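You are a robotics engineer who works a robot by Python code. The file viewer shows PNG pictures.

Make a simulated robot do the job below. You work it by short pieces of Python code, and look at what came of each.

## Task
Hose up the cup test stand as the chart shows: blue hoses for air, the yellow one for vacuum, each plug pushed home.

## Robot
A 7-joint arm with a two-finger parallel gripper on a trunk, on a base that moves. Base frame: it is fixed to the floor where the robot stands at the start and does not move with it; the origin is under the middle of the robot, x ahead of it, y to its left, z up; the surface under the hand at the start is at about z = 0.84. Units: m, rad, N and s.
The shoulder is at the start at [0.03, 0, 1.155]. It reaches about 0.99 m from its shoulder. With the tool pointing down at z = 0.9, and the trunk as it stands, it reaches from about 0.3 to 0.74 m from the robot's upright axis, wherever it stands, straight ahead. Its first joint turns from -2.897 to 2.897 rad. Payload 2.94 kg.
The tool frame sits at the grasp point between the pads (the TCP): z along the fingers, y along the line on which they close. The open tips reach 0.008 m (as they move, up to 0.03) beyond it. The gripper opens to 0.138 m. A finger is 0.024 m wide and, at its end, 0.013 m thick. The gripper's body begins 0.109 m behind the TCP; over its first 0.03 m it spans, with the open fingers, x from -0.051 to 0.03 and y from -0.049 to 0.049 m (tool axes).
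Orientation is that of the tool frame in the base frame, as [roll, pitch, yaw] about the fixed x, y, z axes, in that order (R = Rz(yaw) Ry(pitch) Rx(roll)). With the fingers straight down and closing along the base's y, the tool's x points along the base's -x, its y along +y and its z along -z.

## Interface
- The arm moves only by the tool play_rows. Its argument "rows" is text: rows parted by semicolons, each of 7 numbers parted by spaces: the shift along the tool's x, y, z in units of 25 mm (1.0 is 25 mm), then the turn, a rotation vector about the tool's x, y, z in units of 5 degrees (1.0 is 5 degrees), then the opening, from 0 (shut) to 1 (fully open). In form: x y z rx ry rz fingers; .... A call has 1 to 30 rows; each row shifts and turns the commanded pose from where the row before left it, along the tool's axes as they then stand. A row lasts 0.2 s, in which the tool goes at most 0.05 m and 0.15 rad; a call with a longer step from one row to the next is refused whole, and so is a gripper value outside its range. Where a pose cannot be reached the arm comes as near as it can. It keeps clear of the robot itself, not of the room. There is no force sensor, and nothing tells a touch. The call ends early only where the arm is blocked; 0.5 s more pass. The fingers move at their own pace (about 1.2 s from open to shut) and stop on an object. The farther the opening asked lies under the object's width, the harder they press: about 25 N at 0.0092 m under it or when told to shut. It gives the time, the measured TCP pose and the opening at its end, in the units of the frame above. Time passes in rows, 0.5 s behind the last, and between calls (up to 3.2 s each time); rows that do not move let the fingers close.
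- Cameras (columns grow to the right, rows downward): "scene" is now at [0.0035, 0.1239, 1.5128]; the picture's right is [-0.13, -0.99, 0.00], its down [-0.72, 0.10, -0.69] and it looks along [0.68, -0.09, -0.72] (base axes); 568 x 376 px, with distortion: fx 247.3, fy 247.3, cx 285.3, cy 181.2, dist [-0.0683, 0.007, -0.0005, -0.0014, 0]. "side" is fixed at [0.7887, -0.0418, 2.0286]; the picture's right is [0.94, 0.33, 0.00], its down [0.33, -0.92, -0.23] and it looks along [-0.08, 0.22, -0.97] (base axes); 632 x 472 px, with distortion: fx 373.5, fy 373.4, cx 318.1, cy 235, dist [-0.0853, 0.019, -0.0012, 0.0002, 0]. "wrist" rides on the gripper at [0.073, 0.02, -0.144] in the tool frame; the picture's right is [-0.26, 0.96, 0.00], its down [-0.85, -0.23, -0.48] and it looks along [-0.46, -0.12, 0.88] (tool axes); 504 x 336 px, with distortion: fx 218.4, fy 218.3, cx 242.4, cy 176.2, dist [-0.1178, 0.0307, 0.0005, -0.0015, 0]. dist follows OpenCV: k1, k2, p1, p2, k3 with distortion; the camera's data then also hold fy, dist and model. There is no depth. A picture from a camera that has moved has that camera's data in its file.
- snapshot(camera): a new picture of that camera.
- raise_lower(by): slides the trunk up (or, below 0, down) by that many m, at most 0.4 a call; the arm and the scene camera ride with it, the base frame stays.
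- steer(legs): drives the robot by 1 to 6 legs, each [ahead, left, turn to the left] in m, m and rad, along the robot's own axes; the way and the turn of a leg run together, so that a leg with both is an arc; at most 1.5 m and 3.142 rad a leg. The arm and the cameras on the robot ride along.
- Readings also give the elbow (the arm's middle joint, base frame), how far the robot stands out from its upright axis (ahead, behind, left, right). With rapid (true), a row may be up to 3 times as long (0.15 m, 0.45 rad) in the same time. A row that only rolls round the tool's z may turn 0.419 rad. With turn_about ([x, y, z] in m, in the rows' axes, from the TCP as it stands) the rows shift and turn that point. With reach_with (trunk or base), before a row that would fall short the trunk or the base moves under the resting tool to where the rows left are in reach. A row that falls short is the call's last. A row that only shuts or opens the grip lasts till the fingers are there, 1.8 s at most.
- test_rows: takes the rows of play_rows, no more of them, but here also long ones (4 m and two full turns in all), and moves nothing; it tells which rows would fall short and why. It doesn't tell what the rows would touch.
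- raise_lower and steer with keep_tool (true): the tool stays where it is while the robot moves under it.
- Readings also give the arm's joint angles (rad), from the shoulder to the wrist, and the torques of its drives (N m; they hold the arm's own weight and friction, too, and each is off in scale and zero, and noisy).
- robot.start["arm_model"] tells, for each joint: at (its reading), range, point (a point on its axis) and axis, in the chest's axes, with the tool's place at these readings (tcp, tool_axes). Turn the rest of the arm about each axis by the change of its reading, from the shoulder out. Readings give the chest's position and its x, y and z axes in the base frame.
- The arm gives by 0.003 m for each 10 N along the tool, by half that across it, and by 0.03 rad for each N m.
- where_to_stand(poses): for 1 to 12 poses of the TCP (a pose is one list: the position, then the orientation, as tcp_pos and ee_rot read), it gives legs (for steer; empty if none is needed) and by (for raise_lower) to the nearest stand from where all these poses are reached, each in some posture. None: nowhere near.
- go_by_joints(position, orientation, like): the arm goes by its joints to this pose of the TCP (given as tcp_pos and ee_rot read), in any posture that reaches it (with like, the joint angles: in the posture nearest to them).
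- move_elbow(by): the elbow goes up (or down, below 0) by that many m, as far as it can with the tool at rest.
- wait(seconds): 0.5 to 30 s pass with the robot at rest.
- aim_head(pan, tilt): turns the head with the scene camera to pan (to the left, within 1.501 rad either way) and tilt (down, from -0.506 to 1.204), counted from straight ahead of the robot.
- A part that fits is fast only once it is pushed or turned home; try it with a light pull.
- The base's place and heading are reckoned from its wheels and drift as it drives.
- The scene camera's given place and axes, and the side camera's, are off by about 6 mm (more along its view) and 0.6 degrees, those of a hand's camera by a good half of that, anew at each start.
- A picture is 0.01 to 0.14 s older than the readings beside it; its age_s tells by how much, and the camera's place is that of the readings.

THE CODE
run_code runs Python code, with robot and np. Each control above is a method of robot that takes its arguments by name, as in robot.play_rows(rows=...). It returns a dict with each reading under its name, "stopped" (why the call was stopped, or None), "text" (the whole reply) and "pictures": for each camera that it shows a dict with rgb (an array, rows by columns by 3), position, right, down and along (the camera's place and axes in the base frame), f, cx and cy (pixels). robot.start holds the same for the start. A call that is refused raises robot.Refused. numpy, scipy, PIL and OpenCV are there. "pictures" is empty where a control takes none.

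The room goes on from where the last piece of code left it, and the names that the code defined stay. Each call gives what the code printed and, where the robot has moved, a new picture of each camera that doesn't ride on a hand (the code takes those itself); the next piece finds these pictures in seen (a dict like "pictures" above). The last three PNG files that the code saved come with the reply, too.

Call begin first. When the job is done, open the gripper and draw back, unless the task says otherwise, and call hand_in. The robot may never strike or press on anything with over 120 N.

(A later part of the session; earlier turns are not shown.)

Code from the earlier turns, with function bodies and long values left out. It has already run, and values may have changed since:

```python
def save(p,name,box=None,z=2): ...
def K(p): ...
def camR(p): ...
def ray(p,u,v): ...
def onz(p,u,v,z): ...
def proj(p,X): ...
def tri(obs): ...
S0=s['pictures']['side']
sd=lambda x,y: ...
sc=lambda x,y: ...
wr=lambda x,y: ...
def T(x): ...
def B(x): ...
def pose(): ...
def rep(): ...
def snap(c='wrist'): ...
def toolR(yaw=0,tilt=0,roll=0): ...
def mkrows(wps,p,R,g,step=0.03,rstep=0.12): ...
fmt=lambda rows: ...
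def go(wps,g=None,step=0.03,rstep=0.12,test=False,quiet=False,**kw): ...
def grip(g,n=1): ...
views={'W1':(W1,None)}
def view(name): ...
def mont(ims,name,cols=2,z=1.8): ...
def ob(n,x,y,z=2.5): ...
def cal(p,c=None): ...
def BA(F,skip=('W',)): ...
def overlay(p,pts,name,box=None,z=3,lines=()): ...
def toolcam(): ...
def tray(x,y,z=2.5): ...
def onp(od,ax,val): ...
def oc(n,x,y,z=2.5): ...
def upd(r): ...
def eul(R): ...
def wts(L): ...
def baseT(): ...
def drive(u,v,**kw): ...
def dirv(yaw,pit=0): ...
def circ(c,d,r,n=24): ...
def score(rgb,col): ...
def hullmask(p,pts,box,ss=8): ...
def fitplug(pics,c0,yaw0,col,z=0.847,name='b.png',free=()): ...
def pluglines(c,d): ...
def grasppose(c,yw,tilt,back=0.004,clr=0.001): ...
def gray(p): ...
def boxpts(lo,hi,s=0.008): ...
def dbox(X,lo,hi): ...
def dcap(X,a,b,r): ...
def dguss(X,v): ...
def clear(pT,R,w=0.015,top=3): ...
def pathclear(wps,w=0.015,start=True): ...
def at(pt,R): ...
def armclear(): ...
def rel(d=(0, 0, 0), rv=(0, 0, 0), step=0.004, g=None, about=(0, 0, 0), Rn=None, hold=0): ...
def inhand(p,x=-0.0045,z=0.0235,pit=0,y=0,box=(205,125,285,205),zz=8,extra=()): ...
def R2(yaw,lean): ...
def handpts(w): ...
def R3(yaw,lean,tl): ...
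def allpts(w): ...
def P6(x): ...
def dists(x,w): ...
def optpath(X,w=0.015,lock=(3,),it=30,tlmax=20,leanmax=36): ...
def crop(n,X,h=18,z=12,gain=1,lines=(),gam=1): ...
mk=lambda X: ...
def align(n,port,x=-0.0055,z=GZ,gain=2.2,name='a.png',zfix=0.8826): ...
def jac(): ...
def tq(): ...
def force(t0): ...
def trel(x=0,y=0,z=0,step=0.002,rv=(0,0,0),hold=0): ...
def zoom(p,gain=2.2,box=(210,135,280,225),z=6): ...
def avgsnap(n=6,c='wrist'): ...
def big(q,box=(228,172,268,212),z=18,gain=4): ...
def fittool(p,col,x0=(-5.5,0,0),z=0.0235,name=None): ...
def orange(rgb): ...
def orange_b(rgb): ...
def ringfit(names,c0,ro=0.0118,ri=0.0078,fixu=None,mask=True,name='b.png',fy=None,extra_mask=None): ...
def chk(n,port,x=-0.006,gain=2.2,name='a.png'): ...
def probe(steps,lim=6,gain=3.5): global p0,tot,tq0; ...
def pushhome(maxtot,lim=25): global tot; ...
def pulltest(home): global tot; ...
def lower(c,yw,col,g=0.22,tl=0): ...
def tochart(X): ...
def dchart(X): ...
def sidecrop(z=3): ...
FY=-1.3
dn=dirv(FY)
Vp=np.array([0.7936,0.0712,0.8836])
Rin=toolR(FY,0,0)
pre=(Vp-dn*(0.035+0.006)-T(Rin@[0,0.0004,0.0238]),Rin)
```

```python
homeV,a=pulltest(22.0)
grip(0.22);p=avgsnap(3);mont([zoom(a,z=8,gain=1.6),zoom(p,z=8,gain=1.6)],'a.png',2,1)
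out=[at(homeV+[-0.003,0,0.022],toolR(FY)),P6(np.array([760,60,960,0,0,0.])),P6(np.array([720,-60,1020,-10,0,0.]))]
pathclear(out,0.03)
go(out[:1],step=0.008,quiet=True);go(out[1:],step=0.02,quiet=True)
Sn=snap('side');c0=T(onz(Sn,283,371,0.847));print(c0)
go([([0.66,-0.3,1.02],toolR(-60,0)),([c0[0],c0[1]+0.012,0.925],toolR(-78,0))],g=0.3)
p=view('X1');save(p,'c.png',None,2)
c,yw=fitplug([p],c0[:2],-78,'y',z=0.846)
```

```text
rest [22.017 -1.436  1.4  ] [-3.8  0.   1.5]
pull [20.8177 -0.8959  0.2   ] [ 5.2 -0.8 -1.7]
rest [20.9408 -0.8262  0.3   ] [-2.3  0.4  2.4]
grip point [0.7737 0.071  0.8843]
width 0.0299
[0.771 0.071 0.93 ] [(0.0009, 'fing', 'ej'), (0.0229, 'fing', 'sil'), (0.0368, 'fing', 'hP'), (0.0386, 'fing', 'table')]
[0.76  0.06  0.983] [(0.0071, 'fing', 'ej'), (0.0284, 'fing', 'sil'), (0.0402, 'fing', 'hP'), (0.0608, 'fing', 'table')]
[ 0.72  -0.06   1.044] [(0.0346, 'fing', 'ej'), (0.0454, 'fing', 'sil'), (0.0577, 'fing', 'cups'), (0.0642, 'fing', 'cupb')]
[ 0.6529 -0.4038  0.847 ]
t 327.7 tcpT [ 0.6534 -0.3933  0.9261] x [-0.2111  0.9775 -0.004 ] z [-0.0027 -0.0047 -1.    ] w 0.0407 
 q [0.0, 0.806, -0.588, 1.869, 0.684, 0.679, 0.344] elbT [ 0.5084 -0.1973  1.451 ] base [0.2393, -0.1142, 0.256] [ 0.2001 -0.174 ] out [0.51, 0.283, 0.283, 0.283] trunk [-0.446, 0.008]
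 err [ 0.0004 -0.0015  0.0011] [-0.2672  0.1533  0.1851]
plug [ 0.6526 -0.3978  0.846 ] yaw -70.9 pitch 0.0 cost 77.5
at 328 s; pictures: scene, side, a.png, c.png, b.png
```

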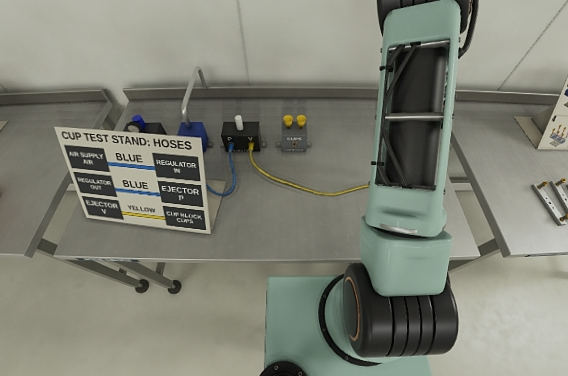

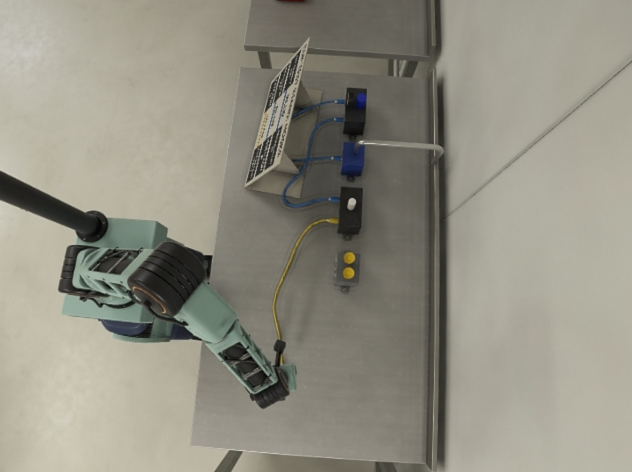

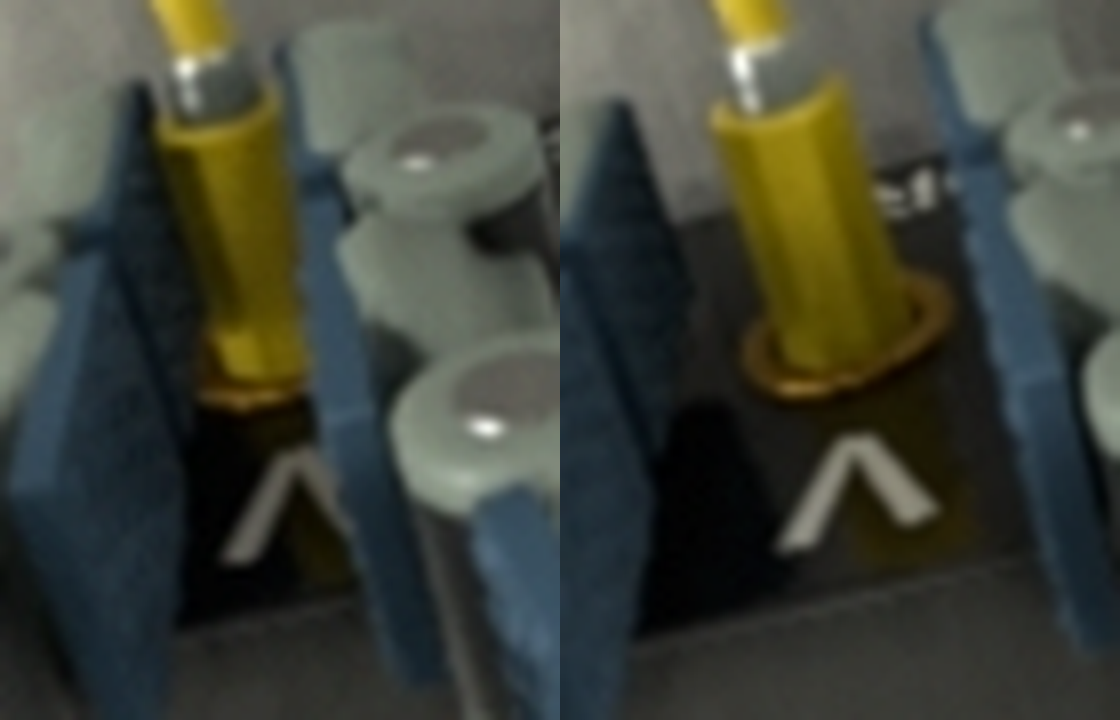

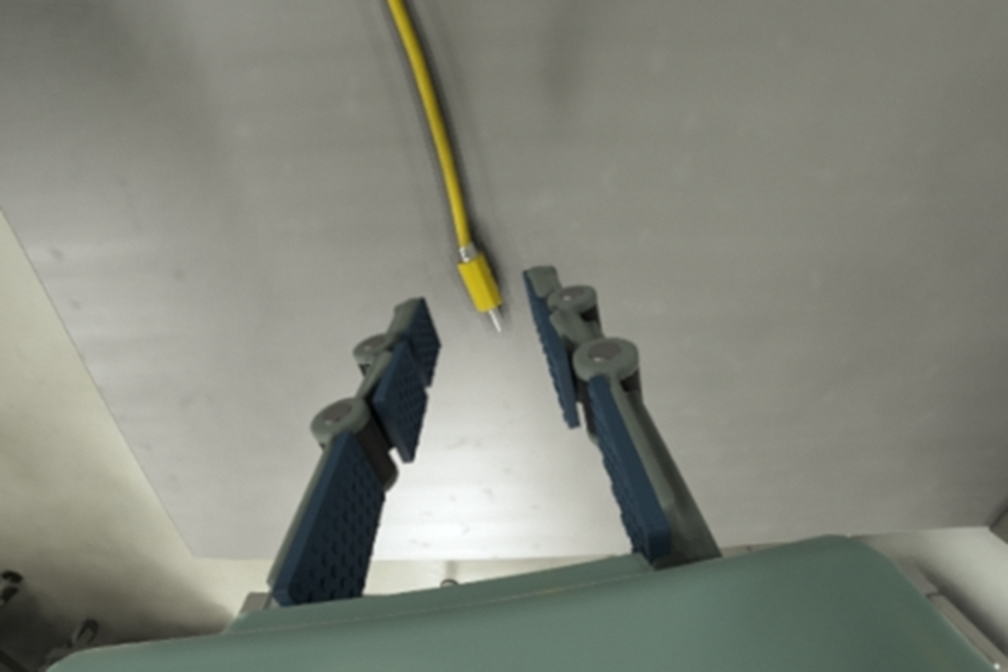

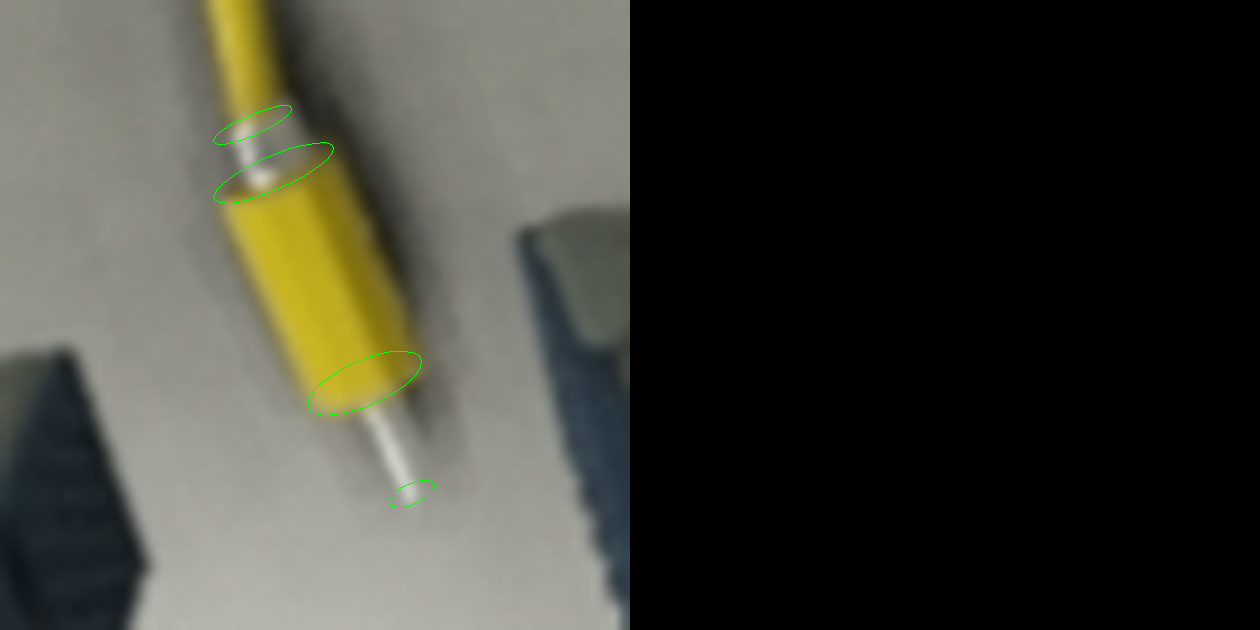

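```python
grip(0.22)
p1=lower(c,yw,'y')
grip(0);upd(robot.wait(seconds=0.5));print(pose()[0][2]);p2=snap()
rel([0,0.008,0.04],step=0.01);p3=snap()
mont([inhand(p1,x=-0.0055,zz=6),inhand(p2,x=-0.0055,zz=6),inhand(p3,x=-0.0055,zz=6)],'a.png',3,1)
path=[P6(np.array(x,float)) for x in [[690,-310,895,-45,0,0],[720,-220,900,-20,0,0],[735,-155,945,-8,0,0],[728,-150,900,-5,-12,-6],[740,-148,886,-3,0,0]]]
pathclear(path)
go(path[:2],step=0.012,rstep=0.08,quiet=True);view('Z0')
for i,w_ in enumerate(path[2:]): go(w_,step=0.012,rstep=0.08,quiet=True);view('Z%d'%(i+1))
rep()
Cp=ringfit(['Z0','Z1','Z2','Z3'],[.790,-.082,.884],name='b.png')
for n in ('Z1','Z2','Z3'): ringfit([n],Cp,fixu=Cp[0],name=None)
save(views['Z3'][0],'c.png',None,2)
```

```text
width 0.0302
in tool: x -2.8 y -0.6 yaw 0.5
t 330.7 tcpT [ 0.65   -0.3895  0.8699] x [-0.3285  0.9445  0.003 ] z [ 0.0034  0.0043 -1.    ] w 0.0302 
 q [0.096, 0.894, -0.461, 1.866, 0.73, 0.557, 0.173] elbT [ 0.5275 -0.2236  1.4232] base [0.2393, -0.1142, 0.256] [ 0.2001 -0.174 ] out [0.507, 0.283, 0.283, 0.283] trunk [-0.446, 0.008]
in tool: x -6.7 y -0.1 yaw -0.1
width 0.0137
0.8699
[ 0.69  -0.31   0.918] [(0.039, 'plug', 'table'), (0.041, 'fing', 'table'), (0.1744, 'fing', 'cupb'), (0.1748, 'body', 'table')]
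[ 0.72  -0.22   0.924] [(0.0475, 'plug', 'table'), (0.0495, 'fing', 'table'), (0.0852, 'fing', 'cupb'), (0.0921, 'body', 'cups')]
[ 0.735 -0.155  0.968] [(0.0436, 'plug', 'cupb'), (0.047, 'fing', 'cupb'), (0.0518, 'plug', 'cups'), (0.0525, 'plug', 'table')]
[ 0.726 -0.155  0.923] [(0.0391, 'plug', 'cupb'), (0.0466, 'fing', 'cupb'), (0.0492, 'fing', 'table'), (0.0518, 'plug', 'cups')]
[ 0.74  -0.148  0.91 ] [(0.0287, 'plug', 'cupb'), (0.0365, 'fing', 'cupb'), (0.0385, 'plug', 'table'), (0.0405, 'fing', 'table')]
t 341.6 tcpT [ 0.7394 -0.147   0.9089] x [-0.9983  0.0579 -0.003 ] z [ 0.0027 -0.0048 -1.    ] w 0.0137 
 q [-0.316, 0.833, -0.325, 1.74, 0.401, 0.632, -0.195] elbT [ 0.5094 -0.1     1.4458] base [0.2393, -0.1142, 0.256] [ 0.2001 -0.174 ] out [0.589, 0.283, 0.283, 0.283] trunk [-0.446, 0.008]
['Z0', 'Z1', 'Z2', 'Z3'] ring [ 0.7901 -0.0838  0.8856] cost 0.34
['Z1'] ring [ 0.7901 -0.0838  0.8856] cost 0.07
['Z2'] ring [ 0.7901 -0.0844  0.8859] cost 0.04
['Z3'] ring [ 0.7901 -0.084   0.8861] cost 0.05
at 342 s; pictures: scene, side, a.png, b.png, c.png
```

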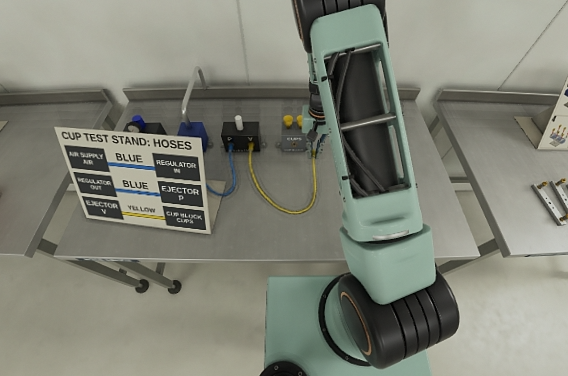

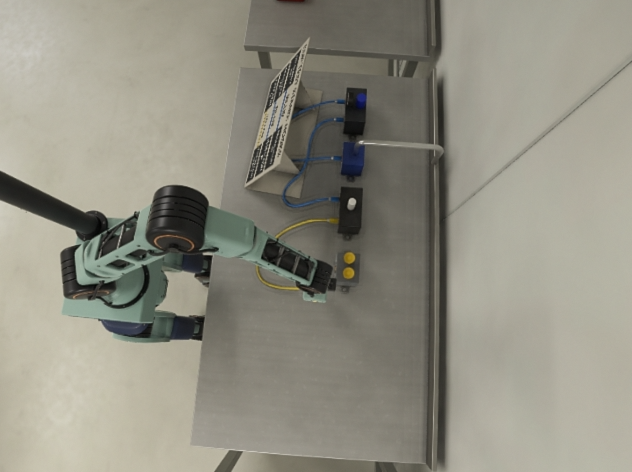

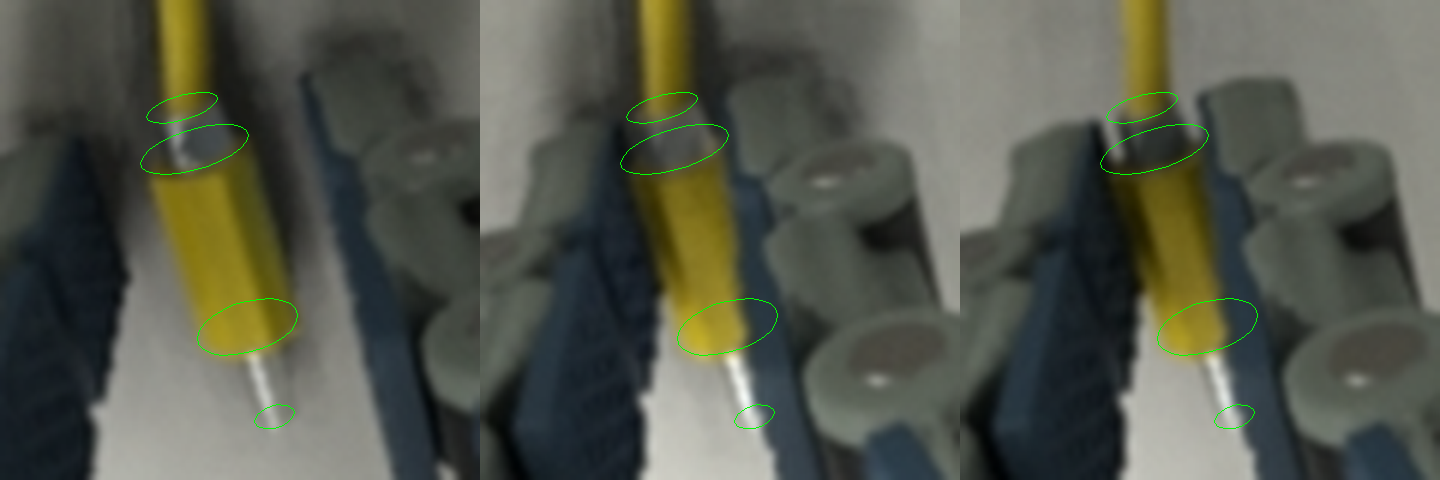

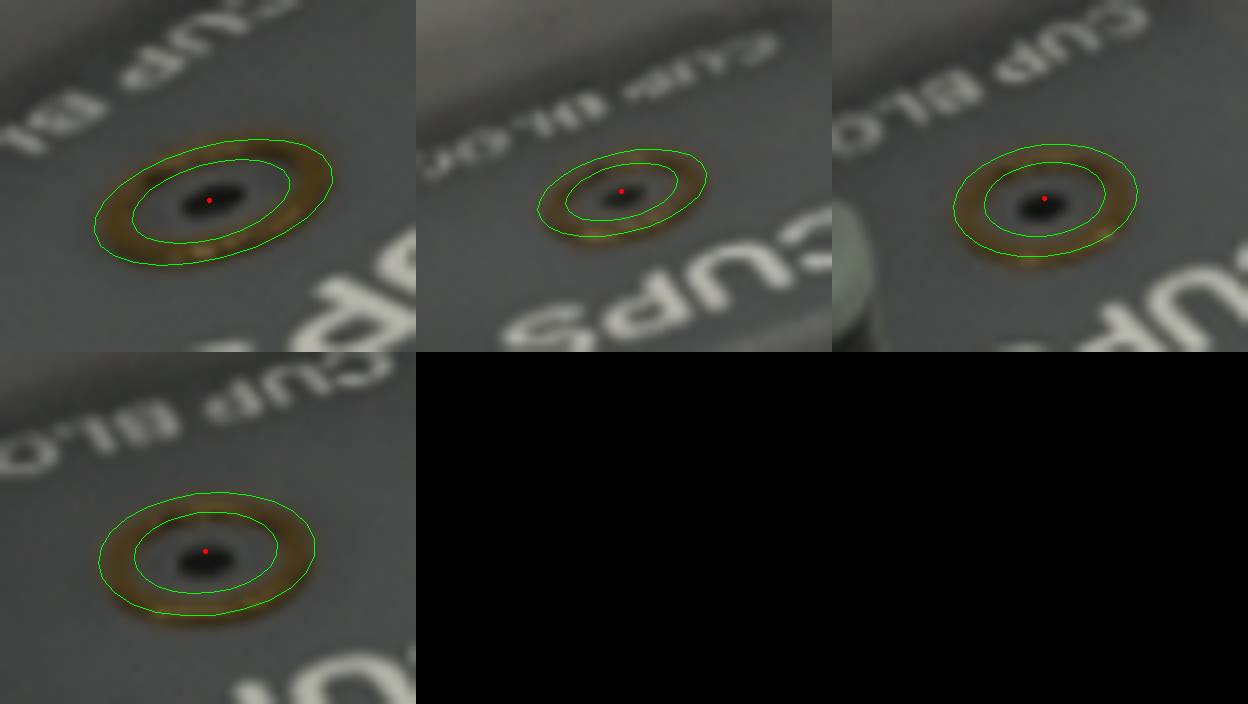

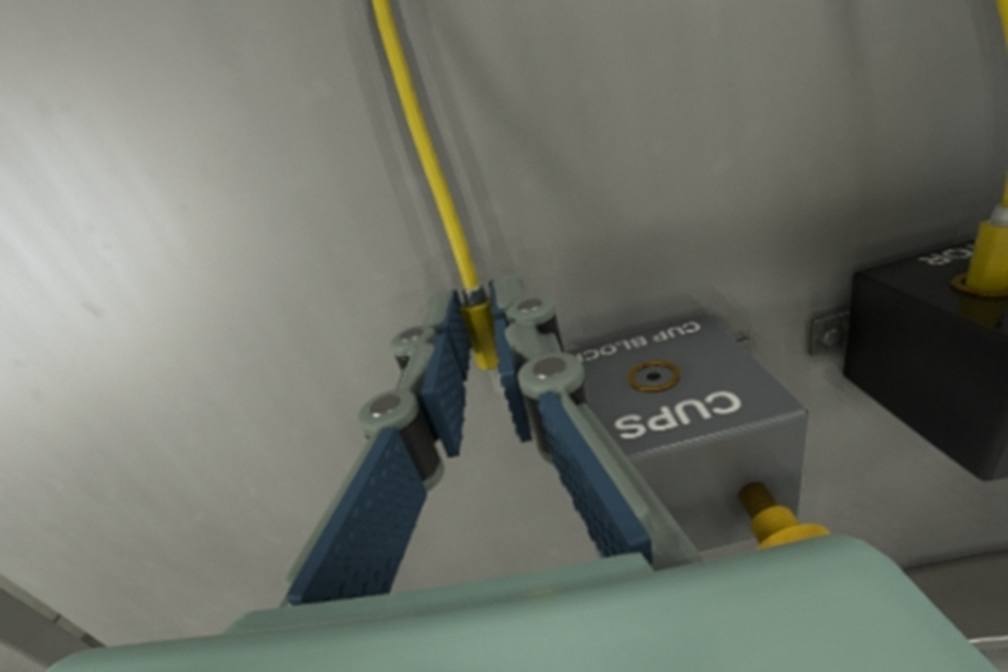

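```python
Cp=np.array([0.7908,-0.0837,0.8845])
pre=(Cp-dn*(0.0365+0.006)-T(Rin@[0,0.0006,0.0243]),Rin);pathclear([pre])
go([P6(np.array([744,-100,886,-2,0,0.])),pre],step=0.008,rstep=0.06)
views['Z5']=(avgsnap(3),pose());a,b=chk('Z5',Cp,x=-0.0067,gain=1.6)
```

```text
[ 0.748 -0.083  0.909] [(0.0091, 'plug', 'cupb'), (0.0241, 'plug', 'cups'), (0.0291, 'fing', 'cupb'), (0.0378, 'plug', 'table')]
t 343.9 tcpT [ 0.7482 -0.0838  0.9094] x [-0.9997  0.0229 -0.003 ] z [ 0.0031  0.0025 -1.    ] w 0.0137 
 q [-0.419, 0.859, -0.318, 1.674, 0.389, 0.668, -0.096] elbT [ 0.5061 -0.0702  1.4355] base [0.2393, -0.1142, 0.256] [ 0.2001 -0.174 ] out [0.597, 0.283, 0.283, 0.283] trunk [-0.446, 0.008]
 err [-0.0001 -0.0005  0.0006] [ 0.1446 -0.1752 -0.0138]
['Z5'] ring [ 0.7908 -0.0835  0.8846] cost 0.01
 ring in tool (u fixed) [-41.9685   2.4676  25.6842]  (z fixed) [-42.0493   2.4553  25.8023] pix [254.5435 197.8535]
at 344 s; pictures: scene, side, a.png
```

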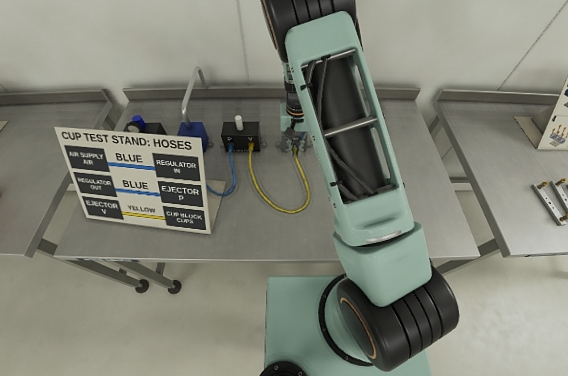

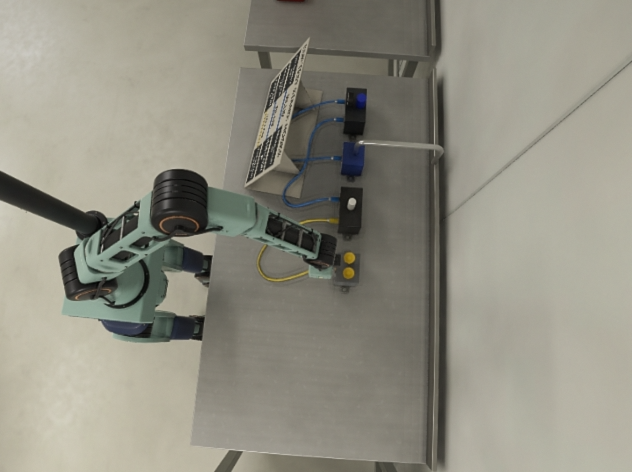

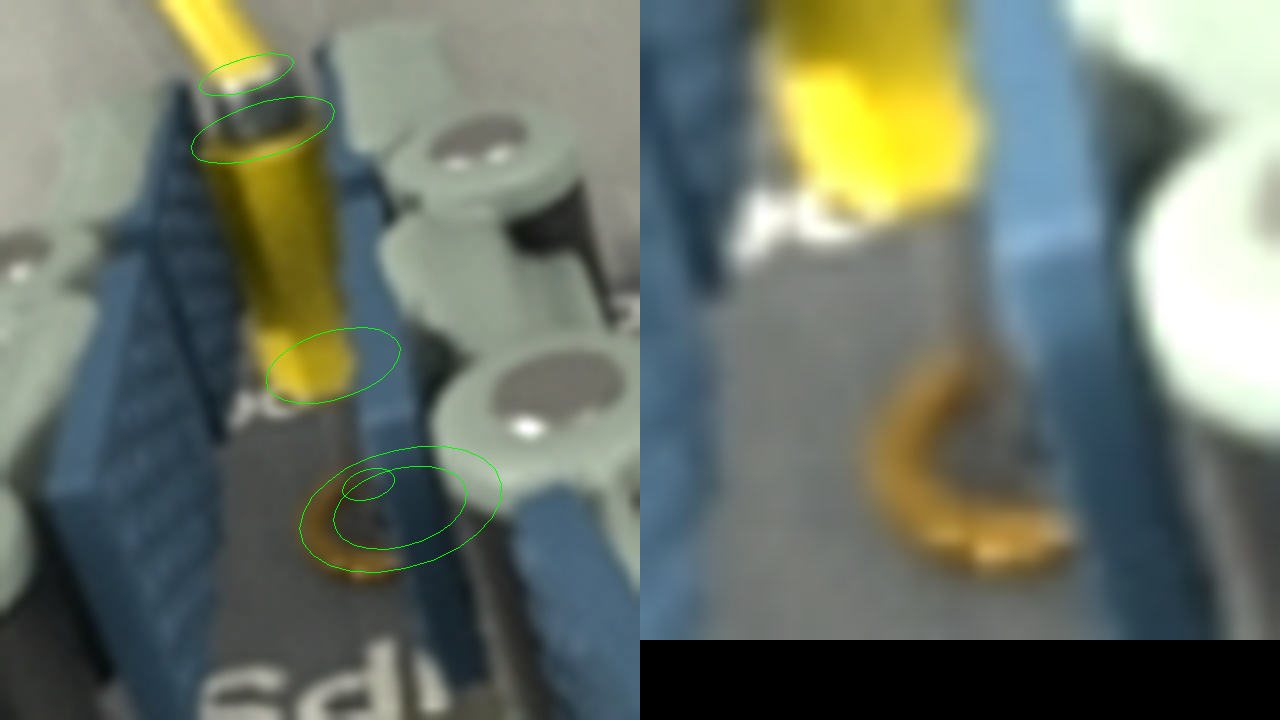

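```python
trel(y=1.8,z=1.1)
probe([4,3,2,2,2],lim=7,gain=2.2)
```

```text
4 [ 2.7354 -0.2397 -0.2   ] [ 0.3 -0.3 -0.9]
7 [ 5.9632 -0.2009 -0.4   ] [ 0.4 -0.2 -1.6]
9 [ 8.5221 -0.703  -0.2   ] [ 0.7 -0.  -2.6]
11 [10.251 -0.456  1.   ] [-1.6 -0.4 -1.4]
13 [10.6364 -0.5629  1.    ] [-4.9 -0.3  0.3]
at 348 s; pictures: scene, side, a.png
```

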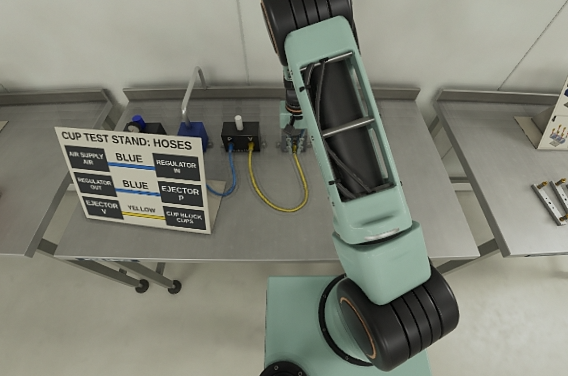

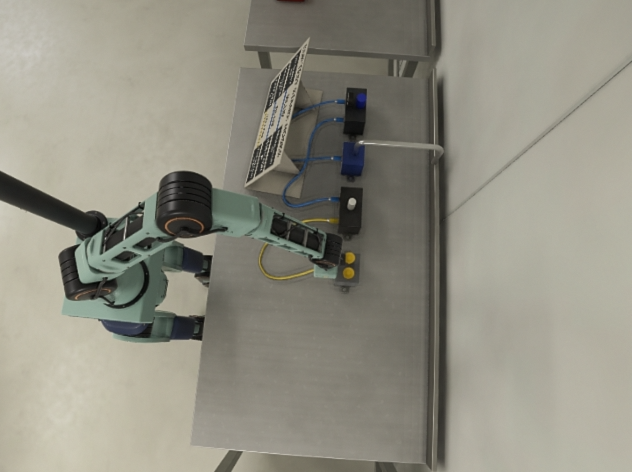

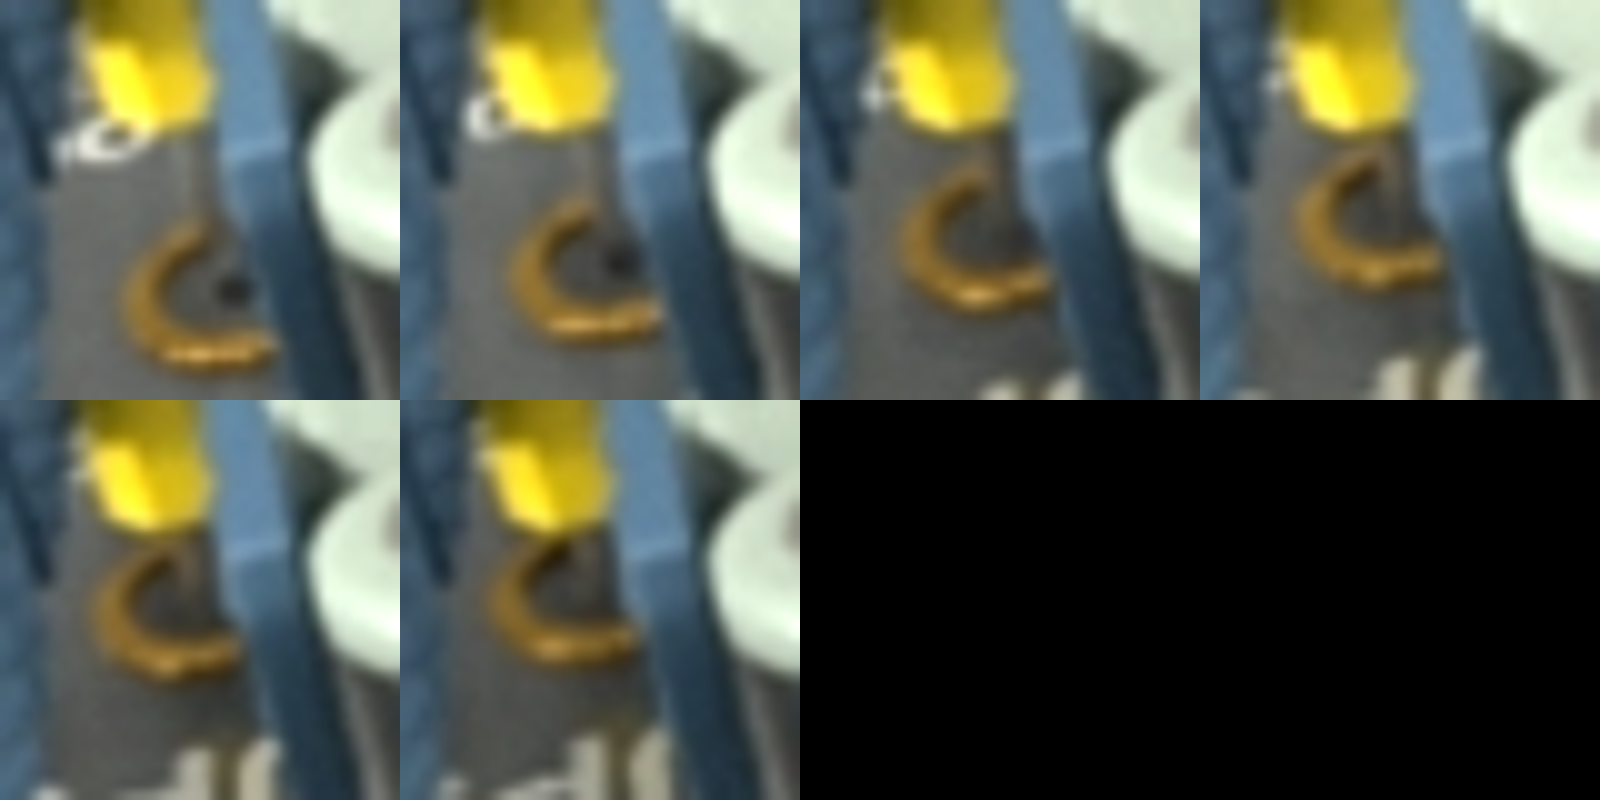

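```python
pushhome(38,lim=23)
```

```text
15.5 [14.6885 -0.5452  0.3   ] [-3.6  0.1 -0.8]
18.0 [15.427  -0.1273  1.2   ] [-5.8 -0.5  0.2]
20.5 [15.7161 -0.2075  1.    ] [-9.4 -0.3  1.1]
23.0 [18.2483 -0.806   0.5   ] [-12.8   0.    3.1]
25.5 [20.5554 -0.7193  0.8   ] [-11.9  -0.2   3.2]
28.0 [22.8997 -0.1242  0.4   ] [-14.   -0.1   2.8]
30.5 [23.0228 -0.0545  0.5   ] [-19.3   0.2   4.9]
33.0 [23.2155 -0.108   0.5   ] [-23.4   0.6   6.4]
at 352 s; pictures: scene, side, a.png
```

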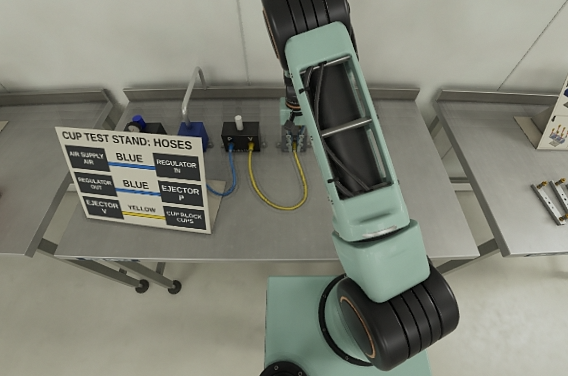

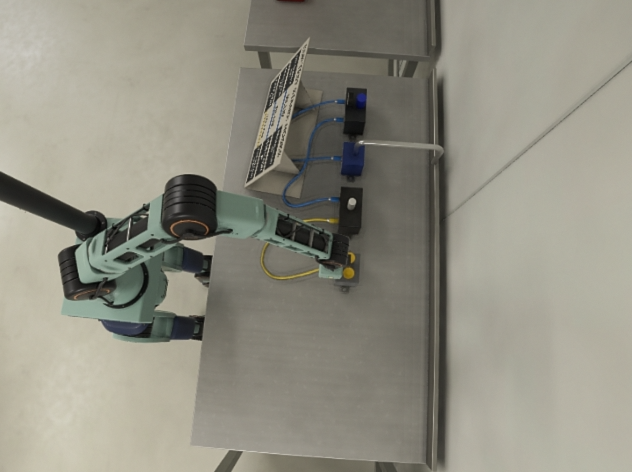

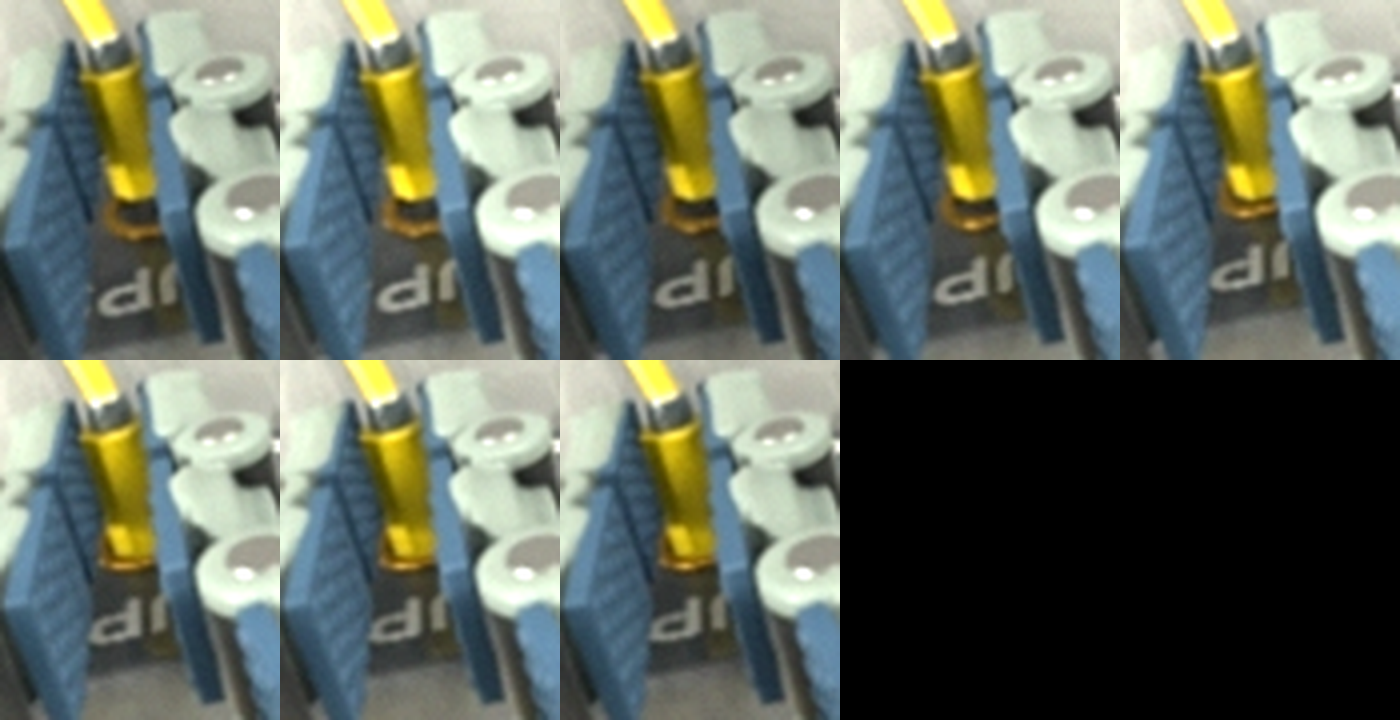

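```python
homeC,a=pulltest(22.3)
grip(0.22);p=avgsnap(3);mont([zoom(a,z=8,gain=1.6),zoom(p,z=8,gain=1.6)],'a.png',2,1)
out=[at(homeC+[-0.003,0,0.022],toolR(FY)),P6(np.array([755,-84,960,0,0,0.])),P6(np.array([720,-84,1050,0,0,0.])),P6(np.array([600,-150,1200,0,0,0.]))]
pathclear(out,0.03)
go(out[:1],step=0.008,quiet=True);go(out[1:],step=0.025,quiet=True)
drive(0.12,0.12)
Sn=snap('side')
a=S0['rgb'][0:215,220:380];b=Sn['rgb'][0:215,220:380];mont([a,b],'c.png',2,4)
```

```text
rest [22.8729 -0.2205 -0.1   ] [-3.1 -0.3 -1.5]
pull [23.1895 -2.0725 -0.7   ] [ 7.5 -0.1 -6.5]
rest [23.3126 -2.0029 -0.5   ] [-1.7 -0.6 -1.4]
grip point [ 0.7719 -0.0844  0.884 ]
width 0.03
[ 0.769 -0.084  0.93 ] [(0.0061, 'fing', 'cupb'), (0.0199, 'fing', 'cups'), (0.0351, 'body', 'cups'), (0.0367, 'box', 'cups')]
[ 0.755 -0.084  0.983] [(0.0086, 'fing', 'cupb'), (0.0221, 'fing', 'cups'), (0.0569, 'body', 'cups'), (0.0585, 'box', 'cups')]
[ 0.72  -0.084  1.074] [(0.0378, 'fing', 'cupb'), (0.0384, 'fing', 'cups'), (0.1097, 'fing', 'ej'), (0.1125, 'box', 'cups')]
[ 0.6   -0.15   1.224] [(0.101, 'fing', 'cups'), (0.1324, 'fing', 'cupb'), (0.1677, 'fing', 'ej'), (0.194, 'fing', 'sil')]
t 363.8 tcpT [0.5199 0.1425 1.2223] x [-1.      0.0029 -0.004 ] z [ 0.004   0.0036 -1.    ] w 0.03 
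 q [-0.567, -0.014, -0.483, 1.943, -0.005, 1.206, 0.072] elbT [0.179  0.1195 1.5885] base [0.0837, 0.1457, 0.258] [0.1196 0.118 ] out [0.45, 0.283, 0.283, 0.283] trunk [-0.445, 0.008]
at 364 s; pictures: scene, side, a.png, c.png
```

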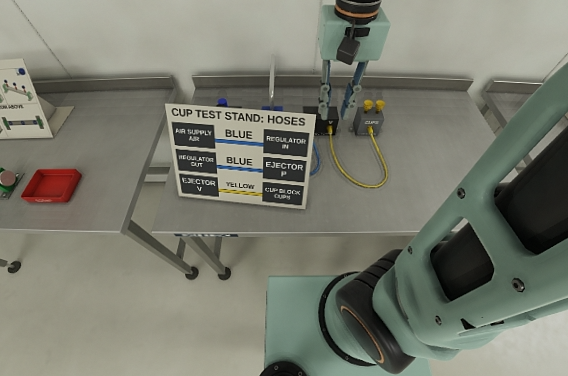

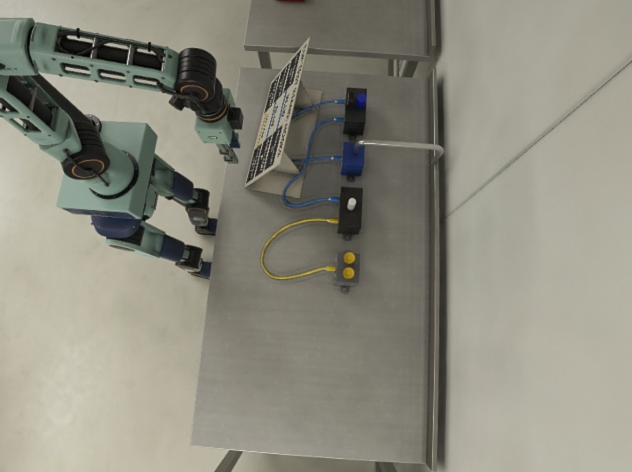

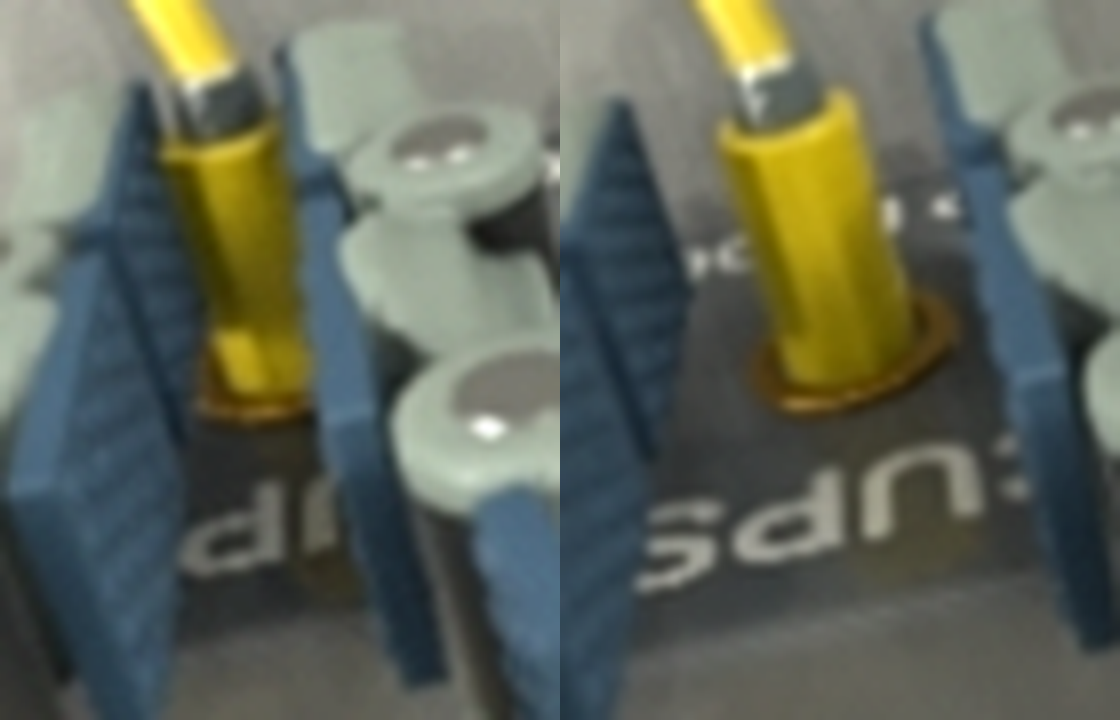

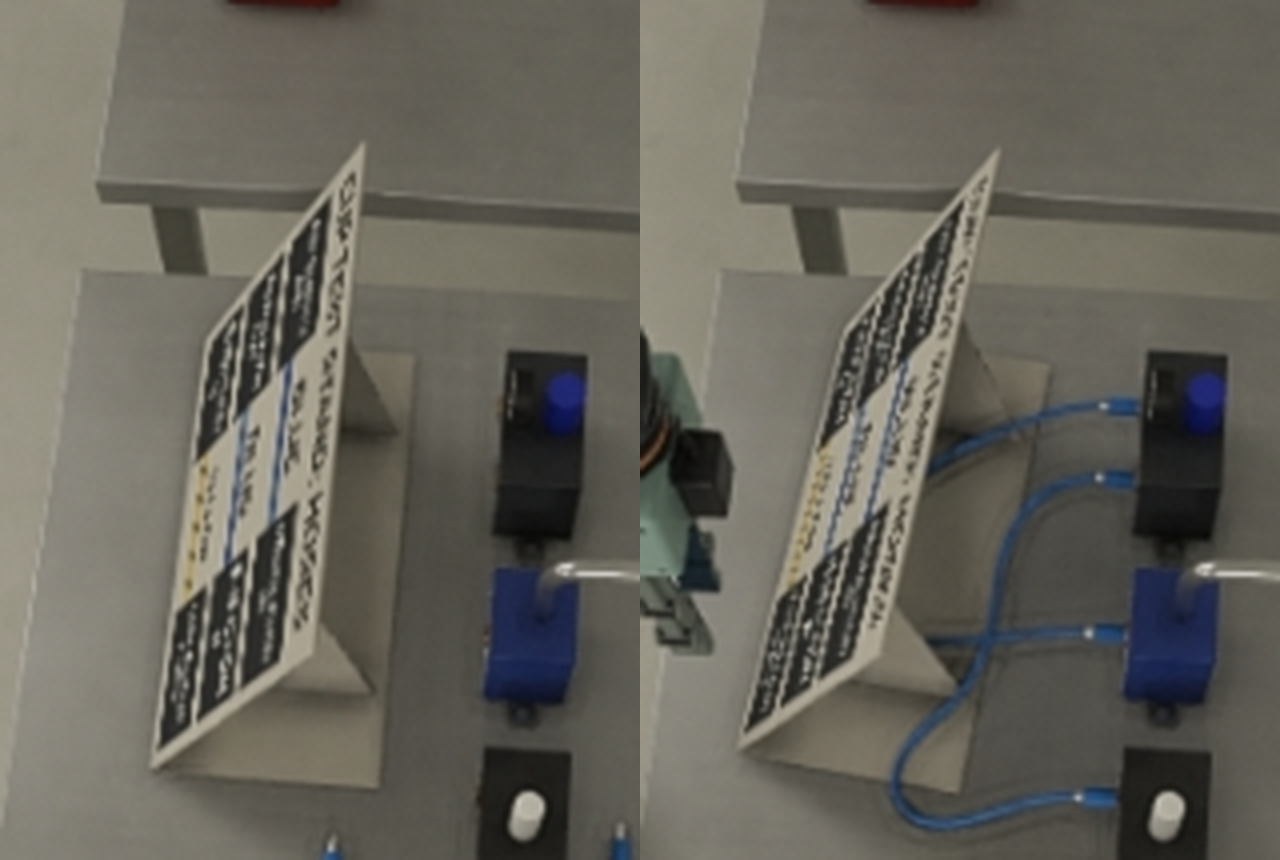

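```python
print(T(onz(Sn,220+99/4,749/4,0.843)),T(onz(S0,220+151/4,768/4,0.843)),T(onz(Sn,220+206/4,328/4,0.843)))
path=[([0.47,0.19,1.10],toolR(-7,5)),([0.445,0.22,0.93],toolR(-7,5))]
pathclear(path,0.021);go(path,test=True)
go(path,g=0.05,step=0.02)
p=view('C1');save(p,'a.png',None,2)
```

```text
[0.4704 0.175  0.843 ] [0.5163 0.1611 0.843 ] [0.5181 0.59   0.843 ]
[0.47 0.19 1.1 ] [(0.1025, 'fing', 'chart'), (0.1205, 'fing', 'gR'), (0.1516, 'box', 'chart'), (0.1643, 'box', 'gR')]
[0.445 0.22  0.93 ] [(0.0399, 'fing', 'chart'), (0.0524, 'fing', 'gR'), (0.0601, 'fing', 'table'), (0.0859, 'box', 'chart')]
every row is in reach
t 370.8 tcpT [0.4417 0.2198 0.9291] x [-0.989   0.1172 -0.0899] z [ 0.0891 -0.0122 -0.996 ] w 0.0061 
 q [-2.449, -0.99, -1.93, 2.496, -1.557, 0.929, 1.82] elbT [ 0.4051 -0.0566  1.4162] base [0.0836, 0.1459, 0.258] [0.1195 0.1183] out [0.365, 0.283, 0.283, 0.283] trunk [-0.445, 0.008]
 err [-0.0033 -0.0002 -0.0009] [-0.109  -0.1446  0.2348]
at 371 s; pictures: scene, side, a.png
```

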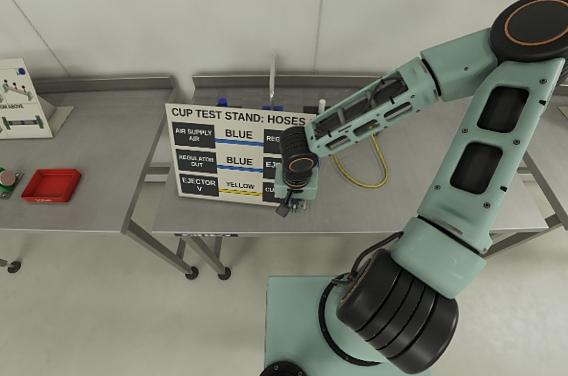

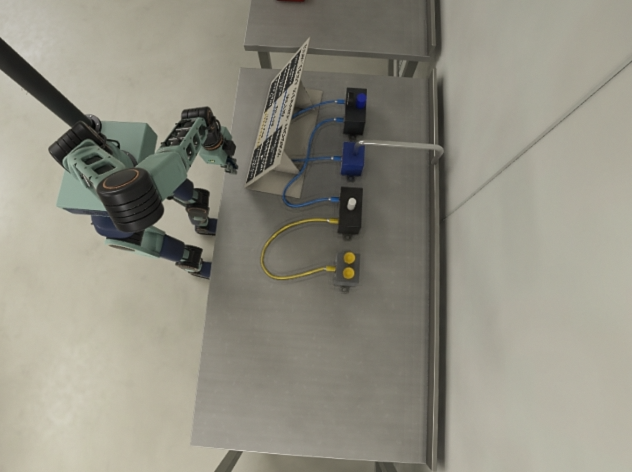

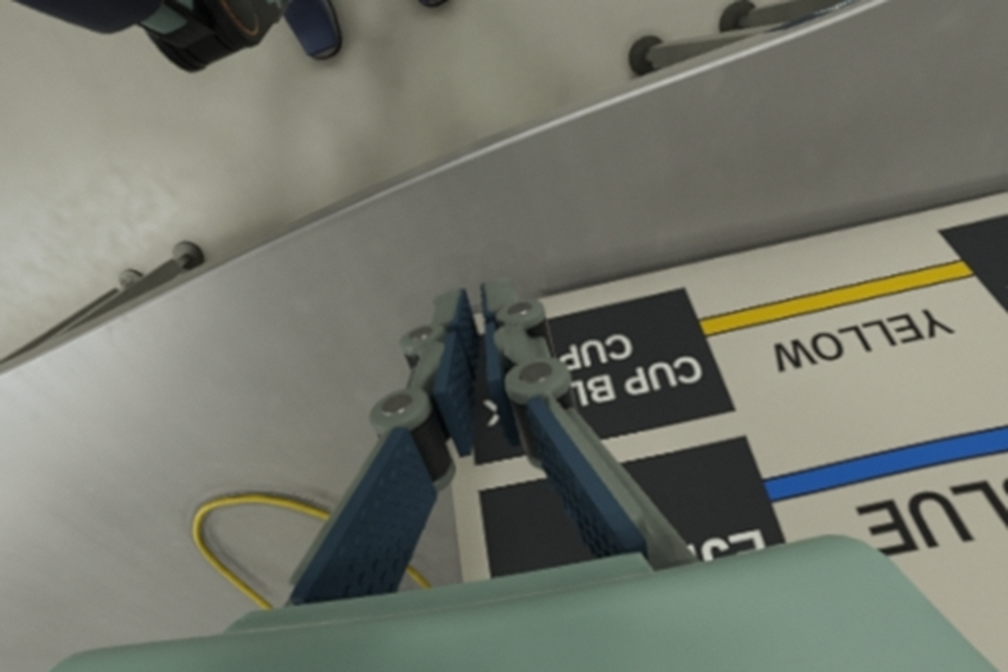

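```python
e1=T(onz(*oc('C1',560,294,2),0.845));e2=T(onz(*oc('C1',1000,192,2),0.845));print(e1,e2)
ue=e1[0]+(0.22-e1[1])*(e2[0]-e1[0])/(e2[1]-e1[1]);print('edge u',ue)
Rp=toolR(-5,5)
go(([ue-0.026,0.22,0.875],Rp),step=0.01)
tq0=tq();ims=[sidecrop()]
rel([0.018,0,0],step=0.003);print(force(tq0));ims.append(sidecrop())
rel([0.014,0,0],step=0.003);print(force(tq0));ims.append(sidecrop());rep()
mont(ims,'a.png',3,1)
```

```text
[0.4796 0.254  0.845 ] [0.5104 0.5013 0.845 ]
edge u 0.4753128659088014
t 372.4 tcpT [0.4517 0.2202 0.8751] x [-0.9924  0.0895 -0.0849] z [ 0.0843 -0.0102 -0.9964] w 0.0061 
 q [-2.534, -1.117, -2.096, 2.44, -1.756, 0.92, 1.876] elbT [ 0.4351 -0.0493  1.3673] base [0.0836, 0.1459, 0.258] [0.1195 0.1183] out [0.383, 0.283, 0.283, 0.283] trunk [-0.445, 0.008]
 err [0.0024 0.0002 0.0001] [-0.1359  0.1424 -0.1656]
[-1.3  0.2  2.6]
[-0.9  0.6  1.3]
t 375.2 tcpT [0.4833 0.221  0.877 ] x [-0.9919  0.0924 -0.0869] z [ 0.0864 -0.0096 -0.9962] w 0.0061 
 q [-2.532, -1.124, -2.091, 2.347, -1.686, 0.915, 1.763] elbT [ 0.4347 -0.0493  1.3678] base [0.0836, 0.1459, 0.258] [0.1195 0.1183] out [0.405, 0.283, 0.283, 0.283] trunk [-0.445, 0.008]
at 375 s; pictures: scene, side, a.png
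```

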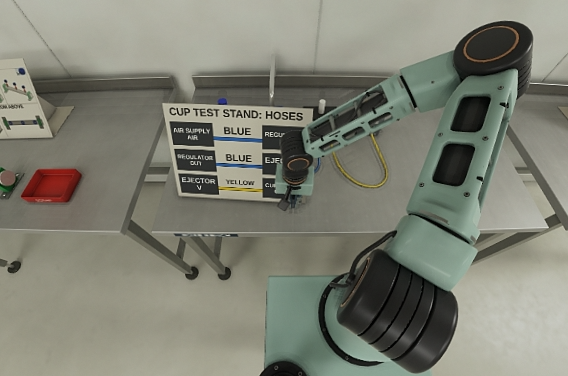

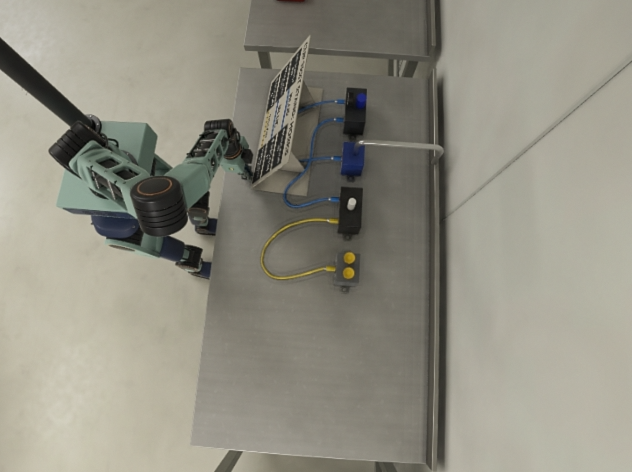

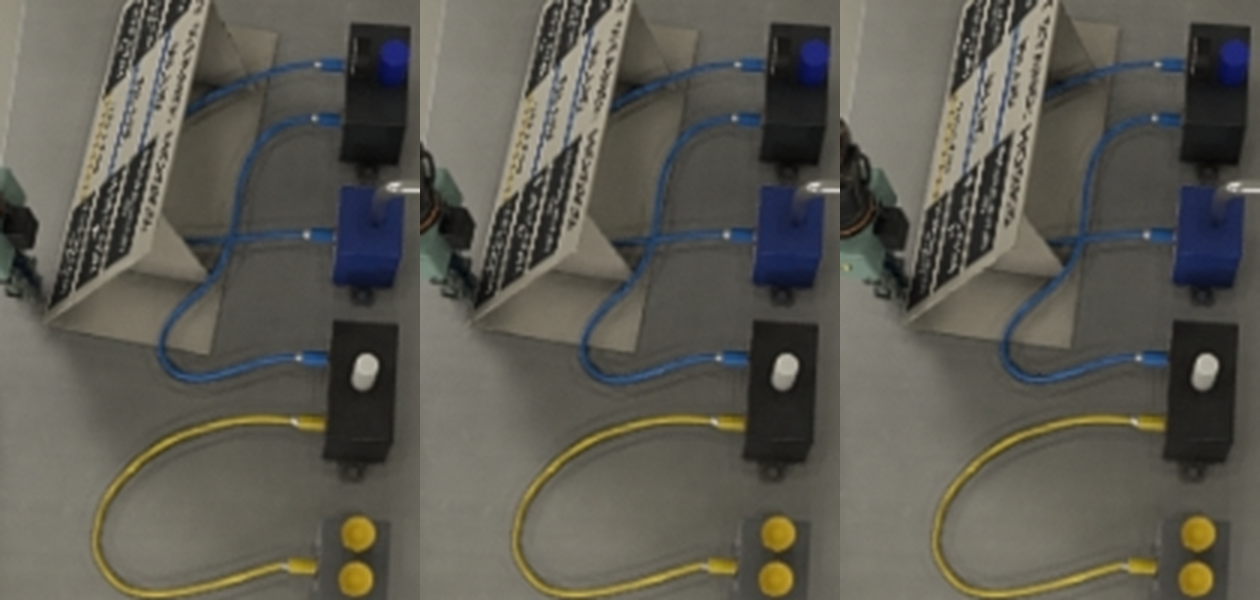

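```python
rel([0.015,-0.003,0],step=0.003);print(force(tq0))
rel([-0.03,0,0.005],step=0.006)
go([([0.47,0.20,1.0],Rp),([0.52,0.10,1.2],toolR(0,0))],g=1.0,step=0.025)
Sa=snap('side');upd(robot.wait(seconds=20));Sn=snap('side')
a=S0['rgb'][0:215,220:380];b=Sn['rgb'][0:215,220:380];m=Sa['rgb'][0:215,220:380]
mix=lambda a,b:np.stack([a.mean(2),b.mean(2),b.mean(2)],-1).astype(np.uint8)
mont([b,mix(a,b),mix(m,b)],'c.png',3,3.5)
```

```text
[-1.4 -0.3  3.3]
t 381.7 tcpT [0.5206 0.0983 1.1992] x [-1.      0.0009  0.001 ] z [-0.001   0.0006 -1.    ] w 0.1376 
 q [-1.868, -0.881, -1.264, 1.981, -0.826, 1.531, 0.787] elbT [ 0.253  -0.1311  1.4585] base [0.0836, 0.1459, 0.258] [0.1195 0.1183] out [0.453, 0.283, 0.283, 0.326] trunk [-0.445, 0.008]
 err [ 0.0006 -0.0017 -0.0008] [ 0.034   0.0573 -0.0535]
at 402 s; pictures: scene, side, c.png
```

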